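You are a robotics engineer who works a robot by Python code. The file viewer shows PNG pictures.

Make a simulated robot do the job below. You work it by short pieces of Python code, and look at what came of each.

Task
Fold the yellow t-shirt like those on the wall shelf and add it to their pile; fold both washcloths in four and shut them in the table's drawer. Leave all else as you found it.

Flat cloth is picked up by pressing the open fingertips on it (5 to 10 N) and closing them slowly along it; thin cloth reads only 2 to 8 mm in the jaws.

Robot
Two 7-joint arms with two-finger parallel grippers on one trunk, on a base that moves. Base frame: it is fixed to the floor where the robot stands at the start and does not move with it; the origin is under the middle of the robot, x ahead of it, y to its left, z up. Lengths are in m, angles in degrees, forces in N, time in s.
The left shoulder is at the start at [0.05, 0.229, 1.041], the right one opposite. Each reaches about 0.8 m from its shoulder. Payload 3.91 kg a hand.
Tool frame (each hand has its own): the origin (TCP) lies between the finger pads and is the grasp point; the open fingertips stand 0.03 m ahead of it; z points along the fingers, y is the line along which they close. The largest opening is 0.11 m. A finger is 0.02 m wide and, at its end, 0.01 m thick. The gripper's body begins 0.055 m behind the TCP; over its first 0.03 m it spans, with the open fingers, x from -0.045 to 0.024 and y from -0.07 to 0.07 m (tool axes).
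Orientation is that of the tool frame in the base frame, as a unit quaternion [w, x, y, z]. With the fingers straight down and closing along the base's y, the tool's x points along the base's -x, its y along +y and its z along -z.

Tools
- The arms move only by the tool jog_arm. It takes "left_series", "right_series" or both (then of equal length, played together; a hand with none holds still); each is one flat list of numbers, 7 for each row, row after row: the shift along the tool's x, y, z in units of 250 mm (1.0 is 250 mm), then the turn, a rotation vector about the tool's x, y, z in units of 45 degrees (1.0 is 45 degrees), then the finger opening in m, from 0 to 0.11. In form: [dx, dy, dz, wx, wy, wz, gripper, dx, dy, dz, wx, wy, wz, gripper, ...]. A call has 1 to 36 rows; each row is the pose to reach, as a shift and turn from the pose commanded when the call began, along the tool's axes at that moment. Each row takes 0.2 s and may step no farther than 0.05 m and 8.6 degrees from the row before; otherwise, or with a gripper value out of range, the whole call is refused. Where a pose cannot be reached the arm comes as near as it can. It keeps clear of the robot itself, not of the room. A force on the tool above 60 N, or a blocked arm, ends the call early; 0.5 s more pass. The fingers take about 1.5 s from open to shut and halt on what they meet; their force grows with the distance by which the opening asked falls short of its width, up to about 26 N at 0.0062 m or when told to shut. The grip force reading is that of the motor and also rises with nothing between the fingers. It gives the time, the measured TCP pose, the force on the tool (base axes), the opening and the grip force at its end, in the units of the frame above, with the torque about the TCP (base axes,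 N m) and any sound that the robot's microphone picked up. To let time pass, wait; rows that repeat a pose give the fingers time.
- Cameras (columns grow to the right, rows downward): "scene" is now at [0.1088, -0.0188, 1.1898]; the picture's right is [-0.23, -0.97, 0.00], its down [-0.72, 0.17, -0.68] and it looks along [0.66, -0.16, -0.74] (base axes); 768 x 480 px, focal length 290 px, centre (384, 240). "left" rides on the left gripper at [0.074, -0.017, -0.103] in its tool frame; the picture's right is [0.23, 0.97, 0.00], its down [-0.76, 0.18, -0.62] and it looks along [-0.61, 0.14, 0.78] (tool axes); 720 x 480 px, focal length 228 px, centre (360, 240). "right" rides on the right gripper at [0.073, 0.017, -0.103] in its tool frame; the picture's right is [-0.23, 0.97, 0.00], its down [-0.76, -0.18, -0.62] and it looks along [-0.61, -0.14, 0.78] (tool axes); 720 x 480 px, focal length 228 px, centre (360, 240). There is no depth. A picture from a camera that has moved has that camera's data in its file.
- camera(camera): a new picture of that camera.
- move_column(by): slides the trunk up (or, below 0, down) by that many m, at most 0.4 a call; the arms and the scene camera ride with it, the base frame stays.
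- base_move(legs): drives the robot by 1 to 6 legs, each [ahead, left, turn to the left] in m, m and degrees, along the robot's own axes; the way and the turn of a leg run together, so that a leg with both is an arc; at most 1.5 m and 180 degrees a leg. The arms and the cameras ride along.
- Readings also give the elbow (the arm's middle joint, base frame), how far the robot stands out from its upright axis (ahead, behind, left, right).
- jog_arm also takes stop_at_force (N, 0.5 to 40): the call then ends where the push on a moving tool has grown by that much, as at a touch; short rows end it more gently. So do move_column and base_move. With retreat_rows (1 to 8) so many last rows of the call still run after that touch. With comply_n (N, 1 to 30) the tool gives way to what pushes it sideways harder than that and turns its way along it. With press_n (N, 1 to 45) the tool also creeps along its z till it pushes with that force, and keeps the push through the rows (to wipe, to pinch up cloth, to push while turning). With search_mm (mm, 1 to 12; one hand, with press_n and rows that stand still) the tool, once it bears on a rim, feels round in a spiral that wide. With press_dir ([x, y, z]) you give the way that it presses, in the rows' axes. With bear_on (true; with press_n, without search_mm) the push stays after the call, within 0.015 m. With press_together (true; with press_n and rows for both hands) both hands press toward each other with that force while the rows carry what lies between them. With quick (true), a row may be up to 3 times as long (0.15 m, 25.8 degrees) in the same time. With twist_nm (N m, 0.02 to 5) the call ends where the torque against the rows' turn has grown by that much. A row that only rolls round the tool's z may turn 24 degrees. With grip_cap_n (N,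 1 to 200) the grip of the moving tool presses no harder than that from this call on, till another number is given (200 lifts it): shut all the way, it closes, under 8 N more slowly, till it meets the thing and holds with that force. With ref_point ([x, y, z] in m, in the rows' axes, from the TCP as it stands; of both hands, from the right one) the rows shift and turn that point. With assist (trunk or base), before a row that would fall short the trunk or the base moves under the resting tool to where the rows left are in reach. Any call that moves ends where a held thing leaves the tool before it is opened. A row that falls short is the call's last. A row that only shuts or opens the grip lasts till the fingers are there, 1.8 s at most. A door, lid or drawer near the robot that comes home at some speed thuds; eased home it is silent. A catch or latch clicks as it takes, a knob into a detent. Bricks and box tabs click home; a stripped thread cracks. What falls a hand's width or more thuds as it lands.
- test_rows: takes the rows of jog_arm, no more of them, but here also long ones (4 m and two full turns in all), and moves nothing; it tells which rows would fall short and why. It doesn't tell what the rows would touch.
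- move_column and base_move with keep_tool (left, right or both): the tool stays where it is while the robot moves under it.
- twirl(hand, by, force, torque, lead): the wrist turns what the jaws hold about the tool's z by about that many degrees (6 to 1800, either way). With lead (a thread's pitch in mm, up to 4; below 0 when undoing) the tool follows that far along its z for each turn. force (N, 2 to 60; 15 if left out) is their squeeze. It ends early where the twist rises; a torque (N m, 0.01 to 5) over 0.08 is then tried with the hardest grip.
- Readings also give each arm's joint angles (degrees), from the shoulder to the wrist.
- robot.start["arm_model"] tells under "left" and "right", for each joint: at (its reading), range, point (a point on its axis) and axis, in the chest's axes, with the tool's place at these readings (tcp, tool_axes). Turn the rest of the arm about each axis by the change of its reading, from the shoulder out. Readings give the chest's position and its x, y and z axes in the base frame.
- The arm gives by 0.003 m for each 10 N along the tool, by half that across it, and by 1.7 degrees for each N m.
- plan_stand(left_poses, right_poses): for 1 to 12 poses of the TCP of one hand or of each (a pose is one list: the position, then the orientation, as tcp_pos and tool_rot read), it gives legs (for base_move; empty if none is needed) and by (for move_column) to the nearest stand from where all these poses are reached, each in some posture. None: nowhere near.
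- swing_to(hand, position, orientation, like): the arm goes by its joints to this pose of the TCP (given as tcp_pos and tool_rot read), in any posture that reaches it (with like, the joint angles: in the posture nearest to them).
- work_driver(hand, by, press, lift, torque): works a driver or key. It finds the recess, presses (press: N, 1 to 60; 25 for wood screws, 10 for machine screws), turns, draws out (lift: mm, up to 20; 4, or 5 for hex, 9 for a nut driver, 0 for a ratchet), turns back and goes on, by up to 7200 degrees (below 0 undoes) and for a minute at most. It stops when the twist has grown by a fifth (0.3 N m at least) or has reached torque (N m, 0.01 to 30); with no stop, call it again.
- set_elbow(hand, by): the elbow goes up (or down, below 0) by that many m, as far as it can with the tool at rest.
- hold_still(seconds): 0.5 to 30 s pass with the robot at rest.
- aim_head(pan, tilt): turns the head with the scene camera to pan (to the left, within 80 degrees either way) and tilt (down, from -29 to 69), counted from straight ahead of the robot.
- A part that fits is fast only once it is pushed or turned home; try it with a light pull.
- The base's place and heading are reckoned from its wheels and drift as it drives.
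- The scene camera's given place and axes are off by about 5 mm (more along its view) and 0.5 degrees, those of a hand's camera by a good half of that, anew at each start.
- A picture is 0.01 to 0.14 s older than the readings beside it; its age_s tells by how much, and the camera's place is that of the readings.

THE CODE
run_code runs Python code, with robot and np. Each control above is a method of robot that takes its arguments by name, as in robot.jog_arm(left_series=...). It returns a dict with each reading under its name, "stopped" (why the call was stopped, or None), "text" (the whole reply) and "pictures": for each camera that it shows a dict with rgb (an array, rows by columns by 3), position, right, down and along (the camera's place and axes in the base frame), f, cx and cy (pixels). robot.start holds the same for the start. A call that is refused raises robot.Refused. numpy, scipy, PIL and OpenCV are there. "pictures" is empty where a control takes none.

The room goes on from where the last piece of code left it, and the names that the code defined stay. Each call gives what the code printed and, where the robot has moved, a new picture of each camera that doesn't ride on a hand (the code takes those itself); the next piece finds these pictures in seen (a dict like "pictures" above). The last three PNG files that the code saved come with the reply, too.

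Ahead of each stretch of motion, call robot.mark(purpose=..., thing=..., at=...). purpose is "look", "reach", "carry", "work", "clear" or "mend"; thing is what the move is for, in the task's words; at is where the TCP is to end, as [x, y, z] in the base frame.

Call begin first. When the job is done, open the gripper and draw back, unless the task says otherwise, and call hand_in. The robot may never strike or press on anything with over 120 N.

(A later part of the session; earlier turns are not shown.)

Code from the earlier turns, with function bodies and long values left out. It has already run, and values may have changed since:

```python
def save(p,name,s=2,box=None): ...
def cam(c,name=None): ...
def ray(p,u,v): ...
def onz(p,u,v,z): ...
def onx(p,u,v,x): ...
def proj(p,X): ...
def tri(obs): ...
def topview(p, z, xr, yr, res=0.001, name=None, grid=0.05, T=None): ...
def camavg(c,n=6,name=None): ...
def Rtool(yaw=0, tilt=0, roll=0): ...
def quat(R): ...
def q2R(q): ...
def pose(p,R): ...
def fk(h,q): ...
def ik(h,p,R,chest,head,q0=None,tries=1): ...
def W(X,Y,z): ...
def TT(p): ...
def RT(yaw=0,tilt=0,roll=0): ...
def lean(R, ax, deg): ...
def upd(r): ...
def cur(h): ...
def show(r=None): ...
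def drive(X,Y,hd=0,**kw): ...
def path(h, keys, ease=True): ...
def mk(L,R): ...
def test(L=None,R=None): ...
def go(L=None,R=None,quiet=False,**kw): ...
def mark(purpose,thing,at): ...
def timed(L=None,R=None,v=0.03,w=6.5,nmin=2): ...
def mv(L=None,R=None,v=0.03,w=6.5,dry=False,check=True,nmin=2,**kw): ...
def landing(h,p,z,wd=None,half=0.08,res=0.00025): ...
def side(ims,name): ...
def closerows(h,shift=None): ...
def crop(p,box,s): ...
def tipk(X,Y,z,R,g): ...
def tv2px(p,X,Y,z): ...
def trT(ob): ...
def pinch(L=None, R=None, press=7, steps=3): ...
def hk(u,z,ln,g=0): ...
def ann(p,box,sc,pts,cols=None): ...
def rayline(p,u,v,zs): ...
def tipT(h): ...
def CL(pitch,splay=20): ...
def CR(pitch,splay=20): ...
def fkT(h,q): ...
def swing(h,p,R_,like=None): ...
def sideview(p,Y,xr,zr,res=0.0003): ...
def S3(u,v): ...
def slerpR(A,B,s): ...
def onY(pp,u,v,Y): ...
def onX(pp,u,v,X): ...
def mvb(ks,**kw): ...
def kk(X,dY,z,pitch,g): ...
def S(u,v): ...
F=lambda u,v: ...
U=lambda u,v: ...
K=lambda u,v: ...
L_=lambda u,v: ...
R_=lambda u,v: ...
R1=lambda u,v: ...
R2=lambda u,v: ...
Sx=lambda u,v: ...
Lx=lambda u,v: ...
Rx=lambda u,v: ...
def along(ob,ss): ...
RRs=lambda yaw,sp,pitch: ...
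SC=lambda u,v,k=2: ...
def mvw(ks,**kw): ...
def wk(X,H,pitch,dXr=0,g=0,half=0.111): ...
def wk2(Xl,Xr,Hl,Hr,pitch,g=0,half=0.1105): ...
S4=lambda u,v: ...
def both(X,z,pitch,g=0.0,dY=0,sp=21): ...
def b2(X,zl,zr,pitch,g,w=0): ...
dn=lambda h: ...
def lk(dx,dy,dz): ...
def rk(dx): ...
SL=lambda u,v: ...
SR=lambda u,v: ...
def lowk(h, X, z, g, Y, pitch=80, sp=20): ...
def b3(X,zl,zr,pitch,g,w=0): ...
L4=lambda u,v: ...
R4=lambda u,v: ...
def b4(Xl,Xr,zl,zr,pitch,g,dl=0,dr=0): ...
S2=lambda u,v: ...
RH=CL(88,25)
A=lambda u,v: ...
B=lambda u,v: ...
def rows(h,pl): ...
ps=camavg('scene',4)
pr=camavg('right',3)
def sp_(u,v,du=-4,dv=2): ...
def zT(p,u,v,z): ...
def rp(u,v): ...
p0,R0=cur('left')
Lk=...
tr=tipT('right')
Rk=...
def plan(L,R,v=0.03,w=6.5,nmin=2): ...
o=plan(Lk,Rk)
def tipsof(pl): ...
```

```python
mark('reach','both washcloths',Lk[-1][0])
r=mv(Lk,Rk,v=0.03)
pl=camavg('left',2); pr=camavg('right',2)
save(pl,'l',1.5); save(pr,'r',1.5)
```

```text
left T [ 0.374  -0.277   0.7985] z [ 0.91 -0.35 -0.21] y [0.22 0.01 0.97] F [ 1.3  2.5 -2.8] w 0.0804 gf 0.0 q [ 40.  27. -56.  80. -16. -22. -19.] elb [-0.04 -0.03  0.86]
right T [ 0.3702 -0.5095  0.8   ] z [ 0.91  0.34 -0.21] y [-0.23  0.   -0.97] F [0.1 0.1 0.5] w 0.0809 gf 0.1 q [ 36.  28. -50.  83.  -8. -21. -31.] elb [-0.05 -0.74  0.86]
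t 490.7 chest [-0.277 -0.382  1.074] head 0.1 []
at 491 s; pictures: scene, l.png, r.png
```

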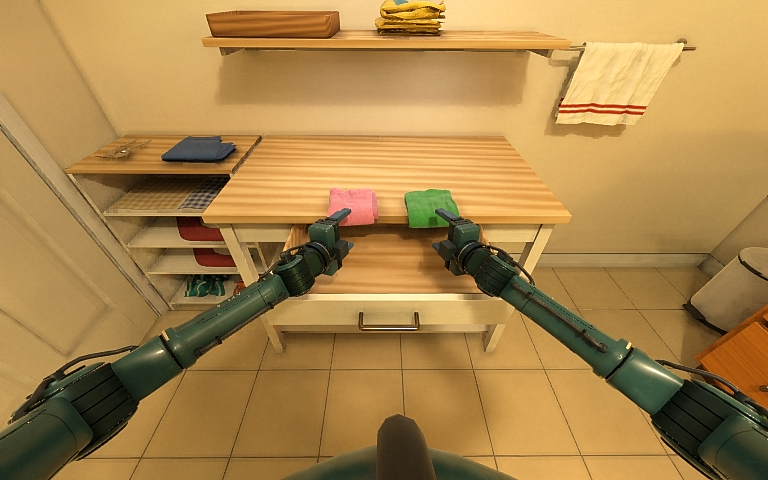

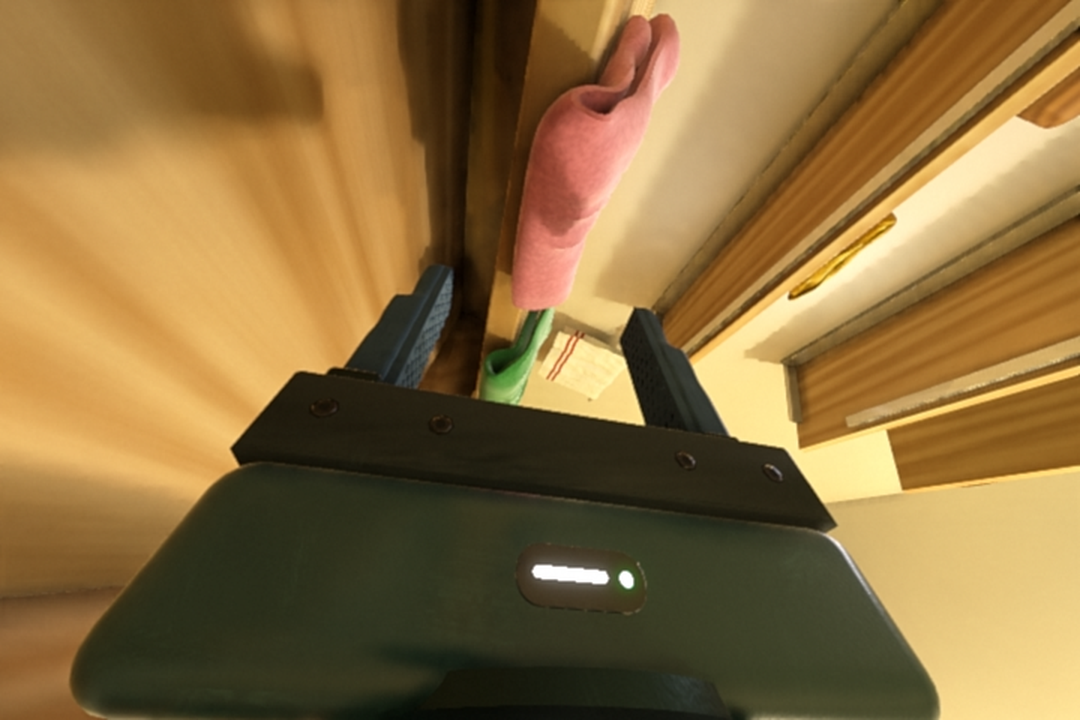

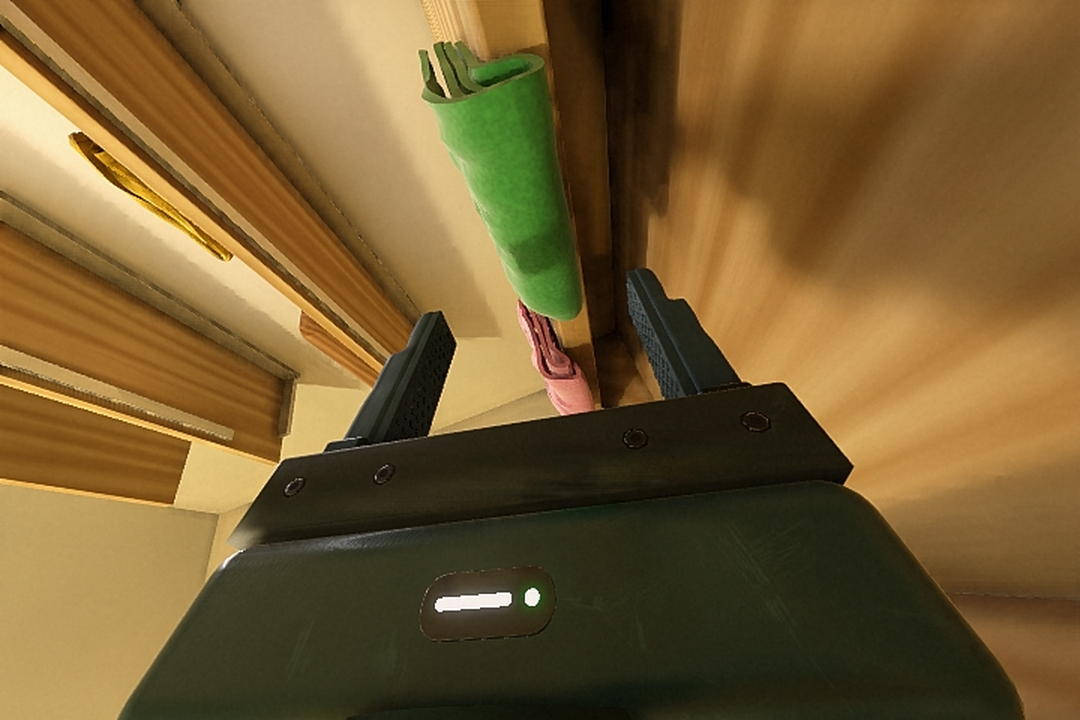

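```python
def s15(u,v): return (u/1.5,v/1.5)
# table edge top/bottom lines -> X,z by planes
print('L edge top', [onX(pl,*s15(u,v),0.476) for u,v in [(604,0),(590,70)]])
print('L edge bottom', [onX(pl,*s15(u,v),0.476) for u,v in [(536,0),(515,160),(487,330)]])
print('L edge bottom on z', [zT(pl,*s15(u,v),0.748) for u,v in [(536,0),(515,160),(487,330)]])
print('R edge top', [onX(pr,*s15(u,v),0.476) for u,v in [(472,0),(488,55)]])
print('R edge bottom', [onX(pr,*s15(u,v),0.476) for u,v in [(542,0),(565,170),(597,380)]])
print('R edge bottom on z', [zT(pr,*s15(u,v),0.748) for u,v in [(542,0),(565,170),(597,380)]])
print('pink near end', [onY(pl,*s15(u,v),-0.228) for u,v in [(540,122),(565,92),(605,113),(600,85)]], 'far', [onY(pl,*s15(u,v),-0.345) for u,v in [(513,300),(530,309),(565,300)]])
print('green near end', [onY(pr,*s15(u,v),-0.565) for u,v in [(544,62),(520,54),(445,103),(472,72)]], 'far', [onY(pr,*s15(u,v),-0.432) for u,v in [(582,305),(565,320),(520,298)]])
print('green from L', [onY(pl,*s15(u,v),-0.432) for u,v in [(484,362),(497,373),(520,355)]])
print('pink from R', [onY(pr,*s15(u,v),-0.345) for u,v in [(577,370),(560,380),(535,365)]])
print(lowk('left',0.464,0.748,0.08,-0.29), tipT('left'))
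```

```text
L edge top [array([ 0.476 , -0.2056,  0.7736]), array([ 0.476 , -0.2257,  0.7756])]
L edge bottom [array([ 0.476 , -0.2127,  0.7489]), array([ 0.476 , -0.2727,  0.7508]), array([ 0.476 , -0.4288,  0.7505])]
L edge bottom on z [array([ 0.479, -0.213,  0.748]), array([ 0.487, -0.279,  0.748]), array([ 0.485, -0.443,  0.748])]
R edge top [array([ 0.476 , -0.58  ,  0.7767]), array([ 0.476 , -0.5638,  0.7763])]
R edge bottom [array([ 0.476 , -0.5728,  0.7507]), array([ 0.476 , -0.5061,  0.7522]), array([ 0.476 , -0.2528,  0.7535])]
R edge bottom on z [array([ 0.486, -0.571,  0.748]), array([ 0.492, -0.497,  0.748]), array([ 0.497, -0.209,  0.748])]
pink near end [array([ 0.425 , -0.228 ,  0.7702]), array([ 0.4538, -0.228 ,  0.7714]), array([ 0.4504, -0.228 ,  0.7885]), array([ 0.4728, -0.228 ,  0.7816])] far [array([ 0.4487, -0.345 ,  0.7716]), array([ 0.447 , -0.345 ,  0.7842]), array([ 0.466 , -0.345 ,  0.8038])]
green near end [array([ 0.4444, -0.565 ,  0.7619]), array([ 0.4599, -0.565 ,  0.7666]), array([ 0.4441, -0.565 ,  0.7996]), array([ 0.4615, -0.565 ,  0.7858])] far [array([ 0.4437, -0.432 ,  0.7636]), array([ 0.4371, -0.432 ,  0.7783]), array([ 0.4708, -0.432 ,  0.8011])]
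green from L [array([ 0.4458, -0.432 ,  0.7602]), array([ 0.4404, -0.432 ,  0.7743]), array([ 0.466 , -0.432 ,  0.7866])]
pink from R [array([ 0.4468, -0.345 ,  0.7775]), array([ 0.4436, -0.345 ,  0.795 ]), array([ 0.468 , -0.345 ,  0.8115])]
(array([ 0.4935, -0.1763,  0.7923]), array([[ 0.1237,  0.1695,  0.9777],
       [ 0.9905,  0.0379, -0.1319],
       [-0.0594,  0.9848, -0.1632]]), 0.08) [ 0.4014 -0.2875  0.7923]
at 491 s; pictures: none, as the robot has not moved
```

```python
YL,YR=-0.289,-0.498
seq=[(0.432,0.749,0.08),(0.463,0.749,0.075),(0.464,0.765,0.046),(0.464,0.779,0.02),(0.464,0.784,0.0)]
Lk=[lowk('left',X,z,g,YL) for X,z,g in seq]; Rk=[lowk('right',X,z,g,YR) for X,z,g in seq]
mark('reach','both washcloths',Lk[-1][0])
ns=[2,3,3,3,2]
Lk=[(n,)+tuple(k) for n,k in zip(ns,Lk)]; Rk=[(n,)+tuple(k) for n,k in zip(ns,Rk)]
test(Lk,Rk)
tipsof(path('left',Lk))
```

```text
TEST: every row is in reach
[ 0.418 -0.288  0.79 ] low [0.409 0.741] body [0.327 0.737] [0.259 0.761] 0.08
[ 0.439 -0.289  0.788] low [0.43  0.739] body [0.348 0.733] [0.28  0.755] 0.08
[ 0.453 -0.289  0.787] low [0.444 0.739] body [0.362 0.732] [0.294 0.754] 0.078
[ 0.465 -0.289  0.786] low [0.456 0.739] body [0.374 0.731] [0.306 0.753] 0.077
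[ 0.47  -0.289  0.786] low [0.461 0.739] body [0.379 0.731] [0.311 0.753] 0.075
[ 0.469 -0.289  0.786] low [0.462 0.744] body [0.378 0.731] [0.311 0.753] 0.065
[ 0.469 -0.289  0.787] low [0.462 0.75 ] body [0.378 0.732] [0.31  0.754] 0.056
[ 0.468 -0.289  0.788] low [0.462 0.755] body [0.377 0.733] [0.31  0.755] 0.046
[ 0.467 -0.289  0.788] low [0.462 0.76 ] body [0.377 0.733] [0.309 0.755] 0.037
[ 0.467 -0.289  0.789] low [0.462 0.765] body [0.376 0.734] [0.308 0.756] 0.029
[ 0.466 -0.289  0.789] low [0.462 0.769] body [0.375 0.734] [0.307 0.756] 0.02
[ 0.465 -0.289  0.787] low [0.462 0.772] body [0.374 0.732] [0.306 0.754] 0.01
[ 0.464 -0.289  0.784] low [0.462 0.774] body [0.373 0.729] [0.306 0.751] 0.0
at 491 s; pictures: scene
```

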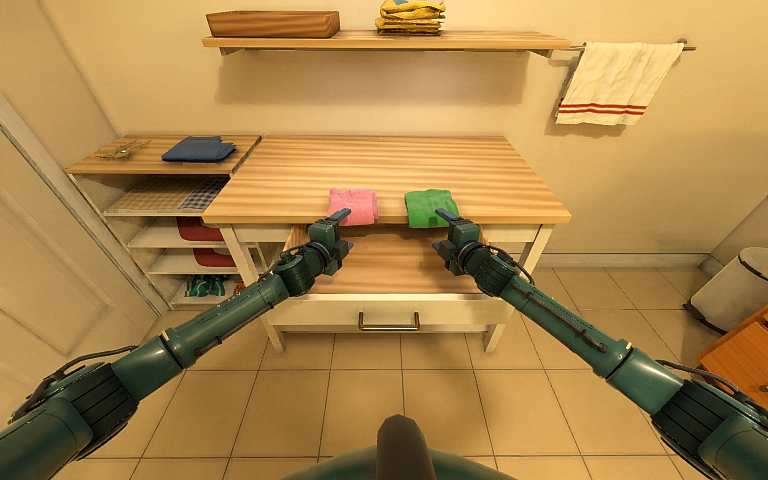

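```python
r=go(Lk,Rk)
pl=cam('left'); pr=cam('right')
save(pl,'l',1.5); save(pr,'r',1.5)
print(tipT('left'),tipT('right'))
```

```text
left T [ 0.4361 -0.2783  0.7895] z [ 0.93 -0.34 -0.16] y [0.17 0.   0.99] F [ 1.3  2.8 -2.4] w 0.0103 gf 25.2 q [ 44.  15. -49.  58. -26.  -9. -19.] elb [-0.01 -0.08  0.86]
right T [ 0.437  -0.5085  0.7893] z [ 0.93  0.34 -0.17] y [-0.18  0.   -0.98] F [0.2 0.5 0.5] w 0.0197 gf 25.6 q [ 43.  18. -47.  59. -14.  -7. -31.] elb [-0.01 -0.69  0.86]
t 495.8 chest [-0.277 -0.382  1.074] head 0.1 []
[ 0.4639 -0.2885  0.7847] [ 0.4648 -0.4983  0.7843]
at 496 s; pictures: scene, l.png, r.png
```

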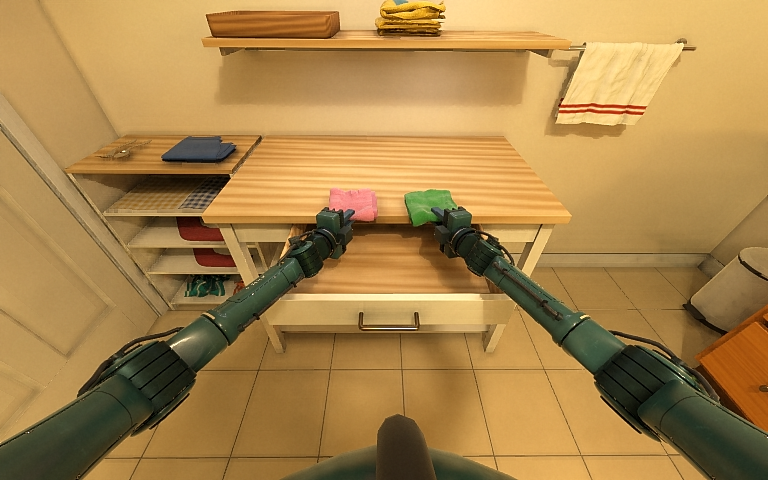

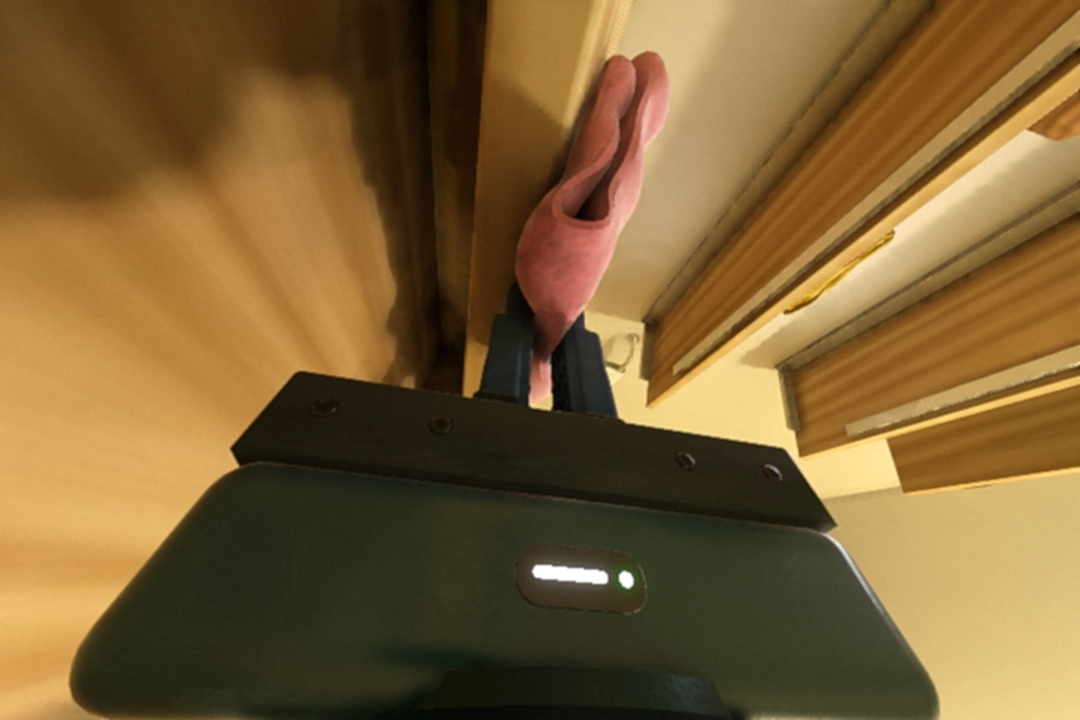

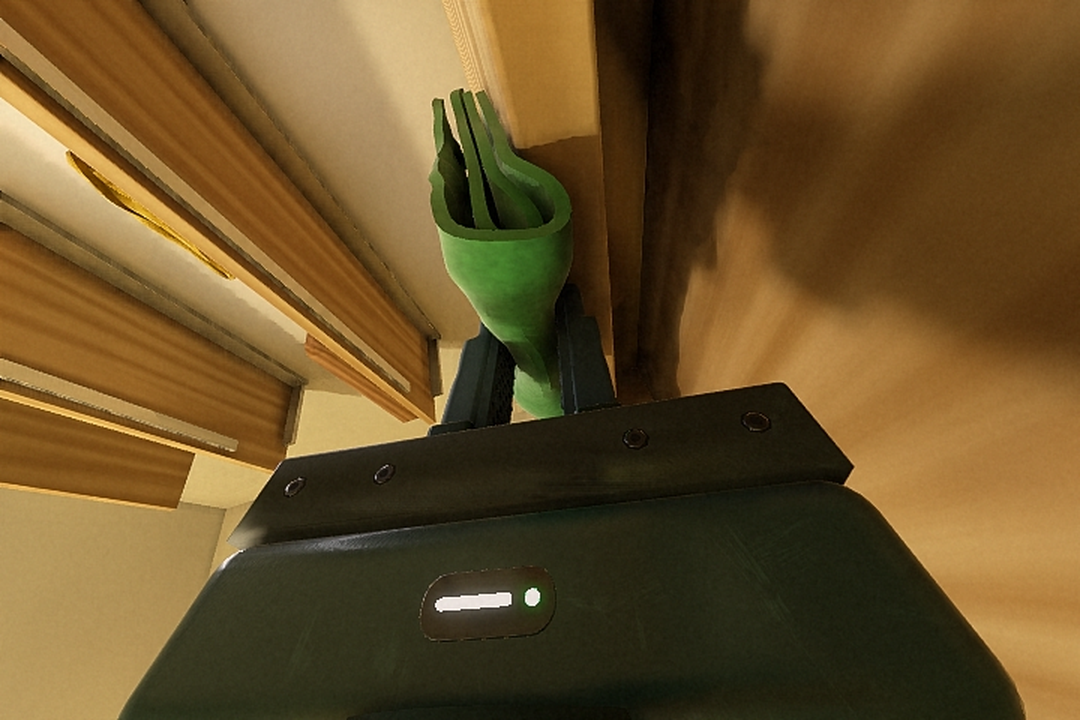

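```python
def two(X,z,p,g=0.0,dl=0,dr=0,dxr=0): return tipk(X,YL+dl,z,CL(p,20),g),tipk(X+dxr,YR+dr,z,CR(p,20),g)
ks=[two(0.445,0.825,68),two(0.405,0.882,46,dr=0.005)]
Lk=[k[0] for k in ks]; Rk=[k[1] for k in ks]
mark('carry','both washcloths',W(0.34,YL,0.73))
r=mv(Lk,Rk,v=0.018,w=5)
pl=cam('left'); pr=cam('right')
save(pl,'l',1.5); save(pr,'r',1.5)
ps=cam('scene'); save(ps,'s',4,(260,130,520,310))
```

```text
left T [ 0.3851 -0.2788  0.9012] z [ 0.68 -0.33 -0.66] y [ 0.7  -0.    0.72] F [ 0.6  1.6 -2.6] w 0.0101 gf 24.1 q [ 84.  32. -89.  81.  60. -43. -38.] elb [ 0.04 -0.    1.04]
right T [ 0.3834 -0.5031  0.9018] z [ 0.68  0.34 -0.65] y [-0.69 -0.01 -0.72] F [0.3 0.2 0. ] w 0.0101 gf 25.0 q [ 78.  35. -81.  82.  59. -45. -44.] elb [ 0.03 -0.77  1.02]
t 497.9 chest [-0.277 -0.382  1.073] head 0.1 []
at 499 s; pictures: scene, l.png, r.png, s.png
```

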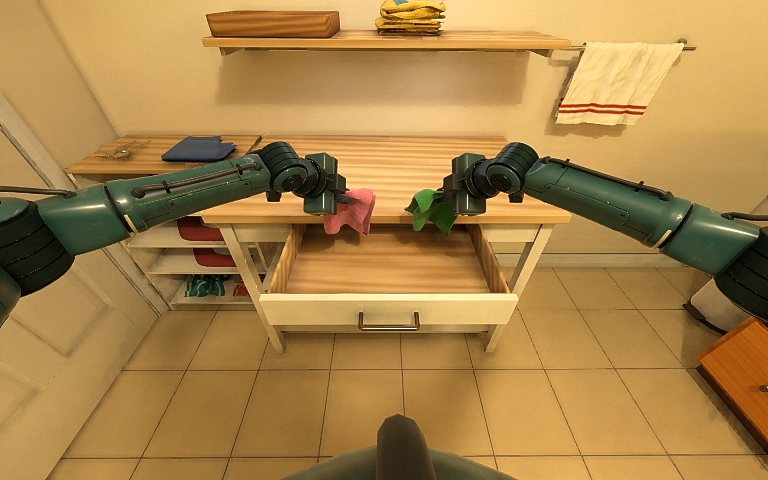

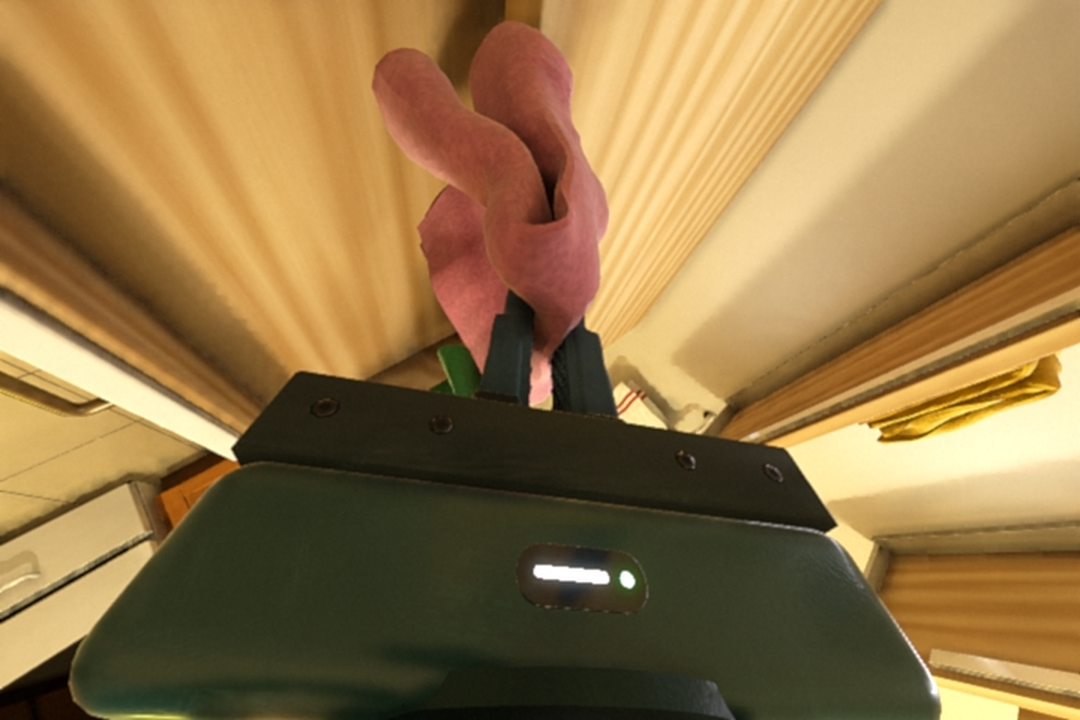

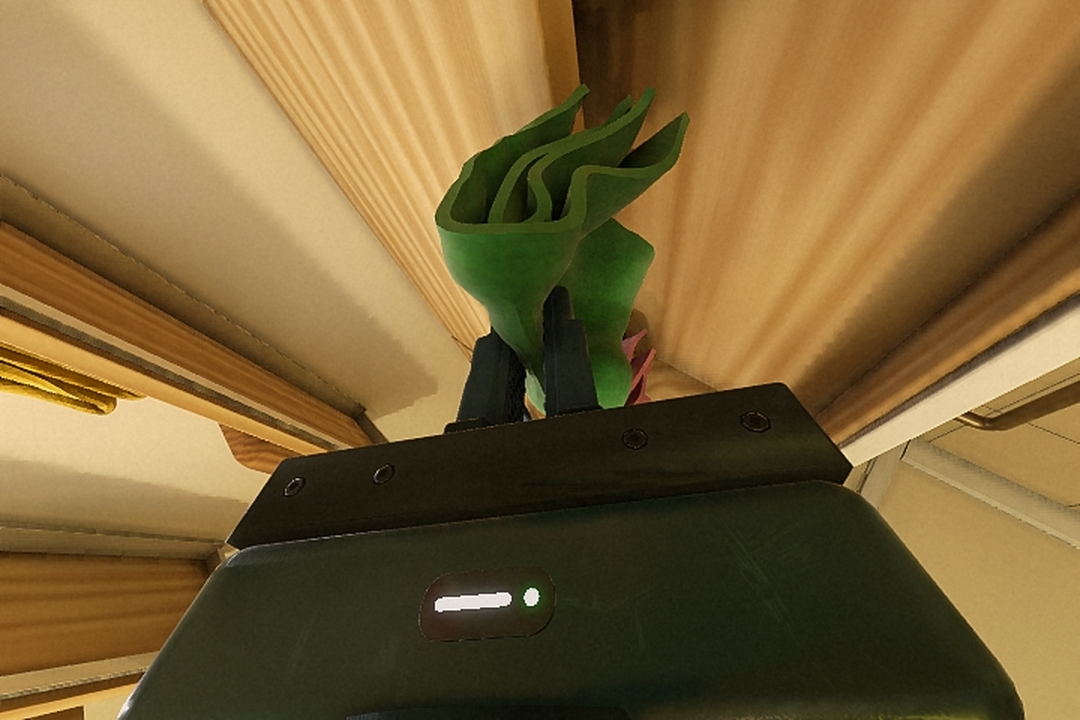

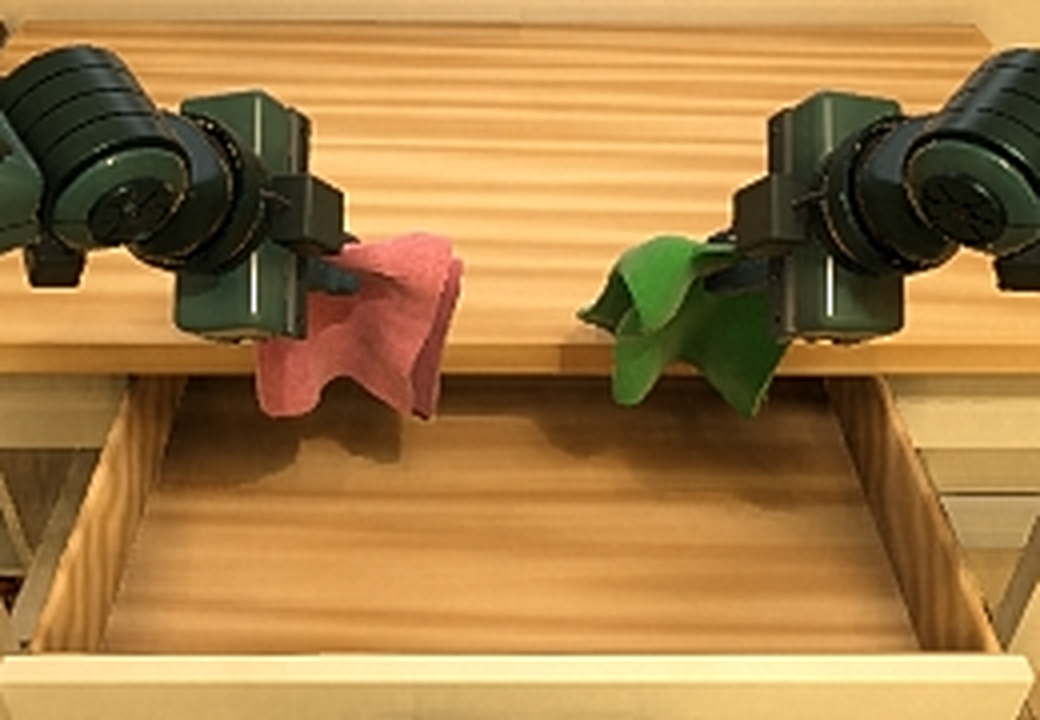

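```python
def sc(u,v,du,dv): return (260+u/4+du,130+v/4+dv)
print('pink low-left', trT([(ps,)+sc(285,412,-4,2),(pl,)+s15(392,58)]))
print('green low-right', trT([(ps,)+sc(752,416,-7,3),(pr,)+s15(687,115)]))
print('green low-left', trT([(ps,)+sc(628,402,-4,2),(pl,)+s15(450,348)]))
print('pink low-right', trT([(ps,)+sc(428,418,-7,3),(pr,)+s15(654,350)]))
for Y in (-0.21,-0.23): print('pink top half end',Y,onY(pl,*s15(510,25),Y),onY(pl,*s15(555,60),Y))
for Y in (-0.55,-0.565): print('green top layer end',Y,onY(pr,*s15(585,87),Y),onY(pr,*s15(652,90),Y))
print('green far-left corner', zT(ps,*sc(580,316,-7,3),0.80), zT(ps,*sc(580,316,-7,3),0.82))
print(tipT('left'),tipT('right'))
```

```text
pink low-left (array([ 0.4017, -0.2391,  0.7773]), [array([ 0. , -0.1]), array([-0.3, -0.4])])
green low-right (array([ 0.3986, -0.5217,  0.7757]), [array([-0.4, -0.7]), array([ 2.9, -2.4])])
green low-left (array([ 0.4168, -0.4555,  0.7819]), [array([ 0.6, -2.7]), array([-4.7, -1.9])])
pink low-right (array([ 0.3992, -0.3202,  0.7743]), [array([-0.3, -1. ]), array([ 1.7, -0.7])])
pink top half end -0.21 [ 0.411 -0.21   0.835] [ 0.4096 -0.21    0.8567]
pink top half end -0.23 [ 0.4621 -0.23    0.7761] [ 0.4599 -0.23    0.8101]
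green top layer end -0.55 [ 0.4168 -0.55    0.8247] [ 0.3916 -0.55    0.8211]
green top layer end -0.565 [ 0.3916 -0.565   0.8546] [ 0.3729 -0.565   0.8519]
green far-left corner [ 0.47  -0.417  0.8  ] [ 0.44  -0.416  0.82 ]
[ 0.4053 -0.2888  0.8815] [ 0.4038 -0.493   0.8823]
at 499 s; pictures: none, as the robot has not moved
```

```python
ks=[two(0.406,0.84,45,dr=0.005),two(0.432,0.79,42,dr=0.008),two(0.41,0.765,40,dr=0.008),two(0.368,0.738,34,dr=0.008)]
Lk=[k[0] for k in ks]; Rk=[k[1] for k in ks]
o=plan(Lk,Rk,0.014,5); tipsof(o[0] if len(o[0][0])==3 else path('left',o[0]))
r=mv(Lk,Rk,v=0.014,w=5)
pl=cam('left'); pr=cam('right')
save(pl,'l',1.5); save(pr,'r',1.5)
ps=cam('scene'); save(ps,'s',4,(260,150,520,330))
```

```text
[ 0.405 -0.289  0.871] low [0.398 0.864] body [0.299 0.877] [0.256 0.934] 0.0
[ 0.406 -0.289  0.855] low [0.399 0.848] body [0.3   0.861] [0.256 0.918] 0.0
[ 0.406 -0.289  0.84 ] low [0.399 0.833] body [0.3   0.847] [0.257 0.904] 0.0
[ 0.409 -0.289  0.829] low [0.402 0.822] body [0.303 0.837] [0.261 0.894] 0.0
[ 0.416 -0.289  0.818] low [0.408 0.811] body [0.31  0.827] [0.268 0.885] 0.0
[ 0.423 -0.289  0.808] low [0.416 0.802] body [0.318 0.819] [0.276 0.877] 0.0
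[ 0.43  -0.289  0.799] low [0.422 0.792] body [0.324 0.81 ] [0.284 0.869] 0.0
[ 0.432 -0.289  0.79 ] low [0.425 0.783] body [0.327 0.803] [0.287 0.862] 0.0
[ 0.428 -0.289  0.781] low [0.421 0.775] body [0.323 0.795] [0.284 0.854] 0.0
[ 0.419 -0.289  0.773] low [0.412 0.766] body [0.314 0.788] [0.276 0.847] 0.0
[ 0.41  -0.289  0.765] low [0.402 0.759] body [0.305 0.781] [0.267 0.842] 0.0
[ 0.399 -0.289  0.757] low [0.392 0.751] body [0.295 0.776] [0.259 0.837] 0.0
[ 0.387 -0.289  0.749] low [0.379 0.743] body [0.283 0.771] [0.248 0.833] 0.0
[ 0.375 -0.289  0.742] low [0.367 0.736] body [0.272 0.767] [0.24 0.83] 0.0
[ 0.368 -0.289  0.738] low [0.36  0.732] body [0.265 0.765] [0.234 0.829] 0.0
left T [ 0.3522 -0.2798  0.7615] z [ 0.53 -0.34 -0.78] y [0.83 0.   0.56] F [ 0.1  0.9 -2. ] w 0.0101 gf 24.5 q [ 73.  29. -93.  74.  65. -38. -42.] elb [ 0.04 -0.02  0.99]
right T [ 0.3519 -0.5002  0.7612] z [ 0.53  0.34 -0.78] y [-0.83 -0.   -0.56] F [ 0.2 -0.   0.2] w 0.0101 gf 25.4 q [ 68.  32. -85.  75.  63. -41. -46.] elb [ 0.03 -0.76  0.97]
t 503.9 chest [-0.277 -0.382  1.072] head 0.1 []
at 504 s; pictures: scene, l.png, r.png, s.png
```

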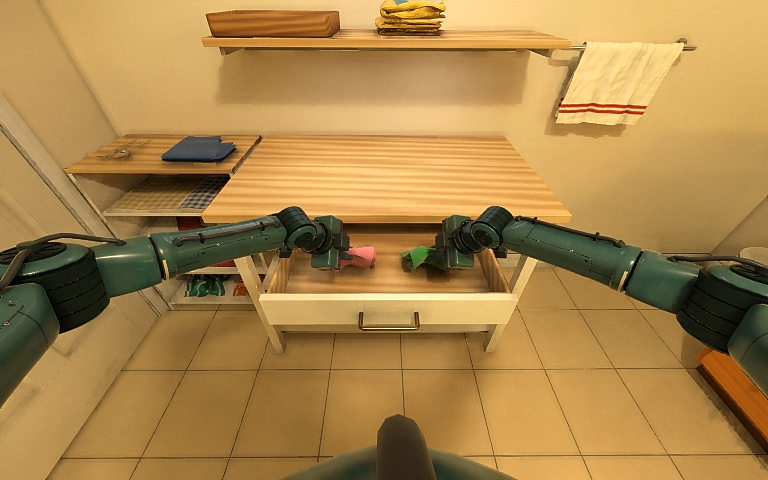

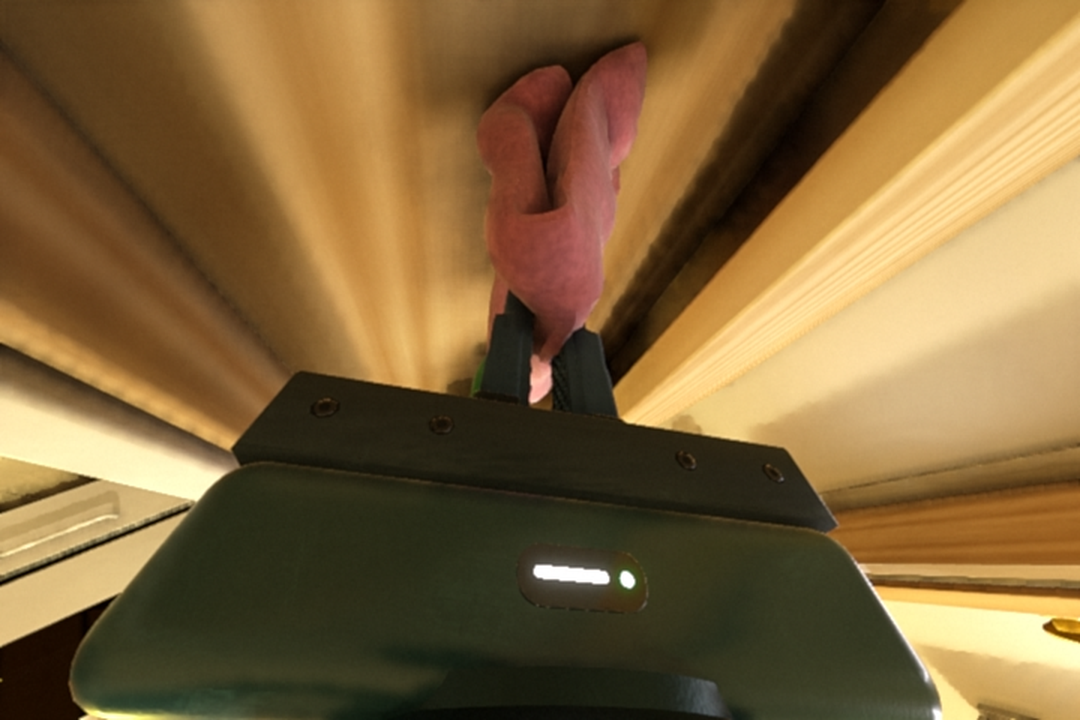

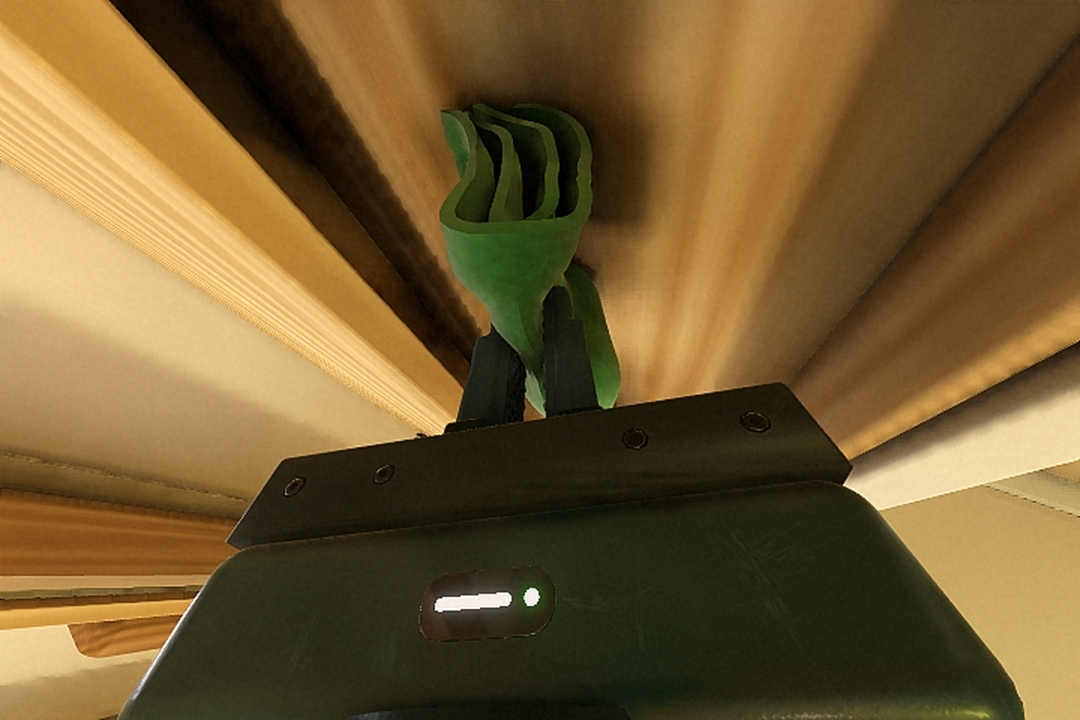

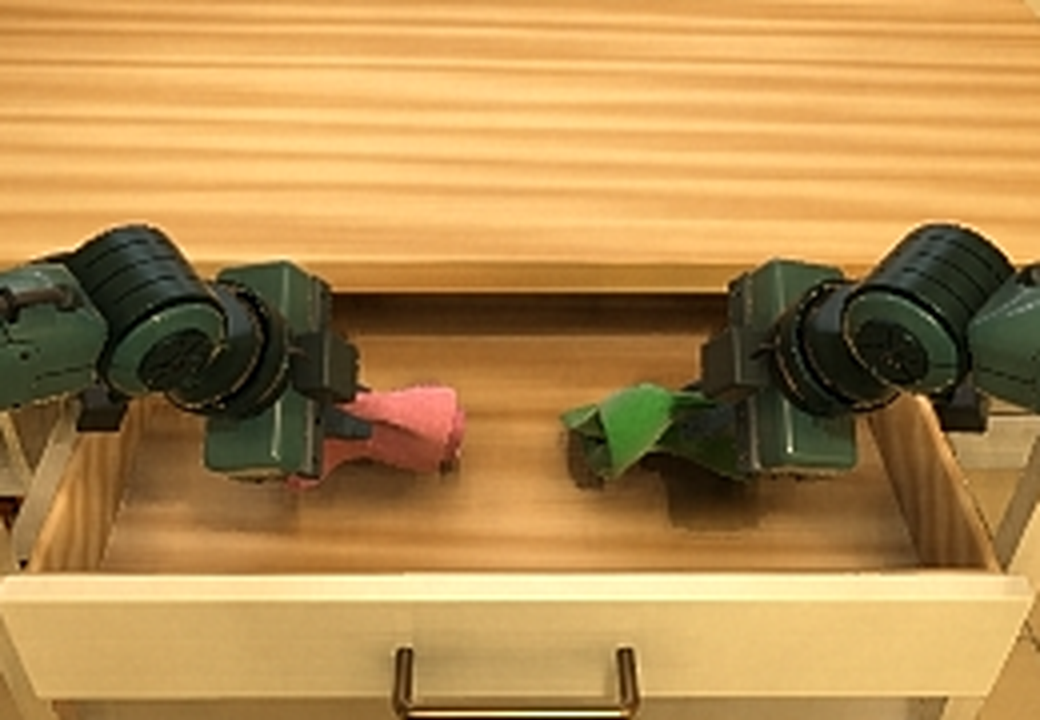

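```python
ps=camavg('scene',6); pr=camavg('right',3); pl=camavg('left',3)
save(ps,'s',9,(330,230,460,290)); save(pr,'r',5,(280,50,460,290)); save(pl,'l',5,(280,150,440,290))
```

```text
at 504 s; pictures: s.png, r.png, l.png
```

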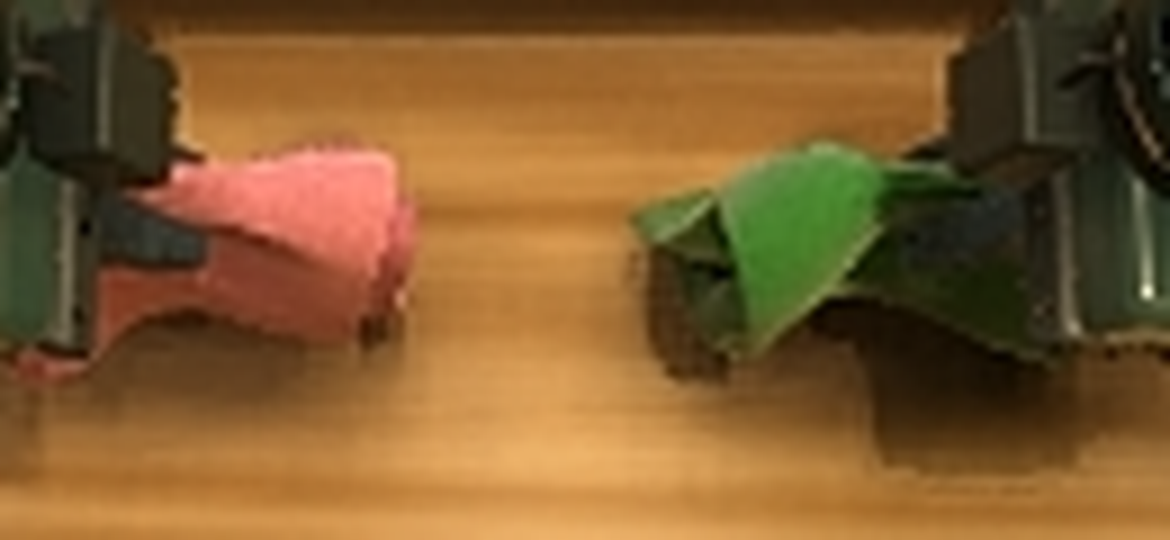

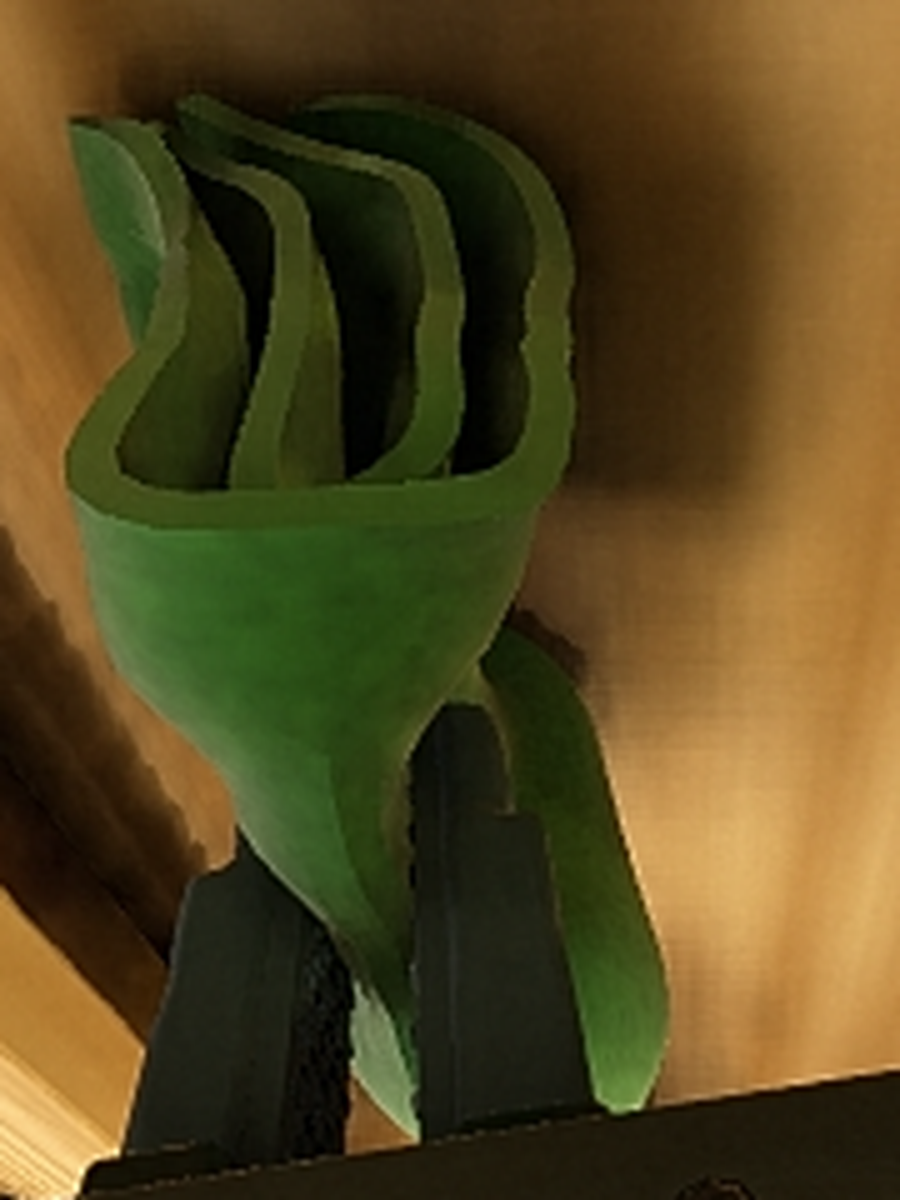

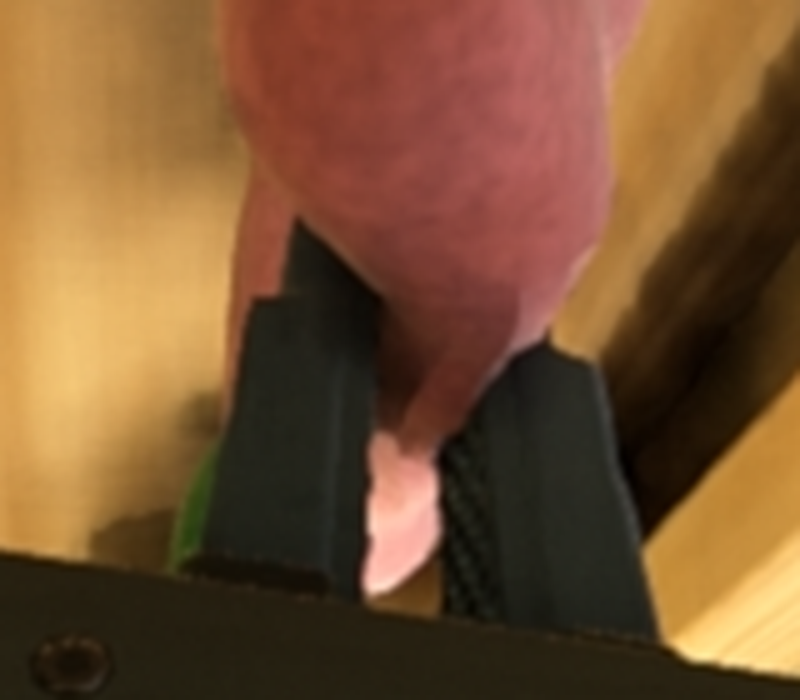

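```python
ks=[two(0.340,0.724,27,dr=0.008),two(0.329,0.707,19,dr=0.008)]
Lk=[k[0] for k in ks]; Rk=[k[1] for k in ks]
r=mv(Lk,Rk,v=0.012,w=4,stop_at_force=6)
print(tipT('left'),tipT('right'))
pl=cam('left'); pr=cam('right')
save(pl,'l',1.5); save(pr,'r',1.5)
ps=cam('scene'); save(ps,'s',5,(290,200,500,330))
```

```text
left T [ 0.3205 -0.2787  0.7343] z [ 0.31 -0.34 -0.89] y [0.95 0.   0.33] F [-0.2  0.7 -2.1] w 0.0101 gf 24.9 q [ 72.  28. -92.  70.  81. -48. -50.] elb [ 0.04 -0.03  0.98]
right T [ 0.3201 -0.5     0.7332] z [ 0.3   0.35 -0.89] y [-0.95  0.   -0.32] F [0.2 0.1 0.2] w 0.0101 gf 24.3 q [ 67.  30. -84.  71.  77. -51. -53.] elb [ 0.03 -0.75  0.97]
t 506.3 chest [-0.277 -0.382  1.072] head 0.1 []
[ 0.3297 -0.289   0.7077] [ 0.3293 -0.4896  0.7066]
at 506 s; pictures: scene, l.png, r.png, s.png
```

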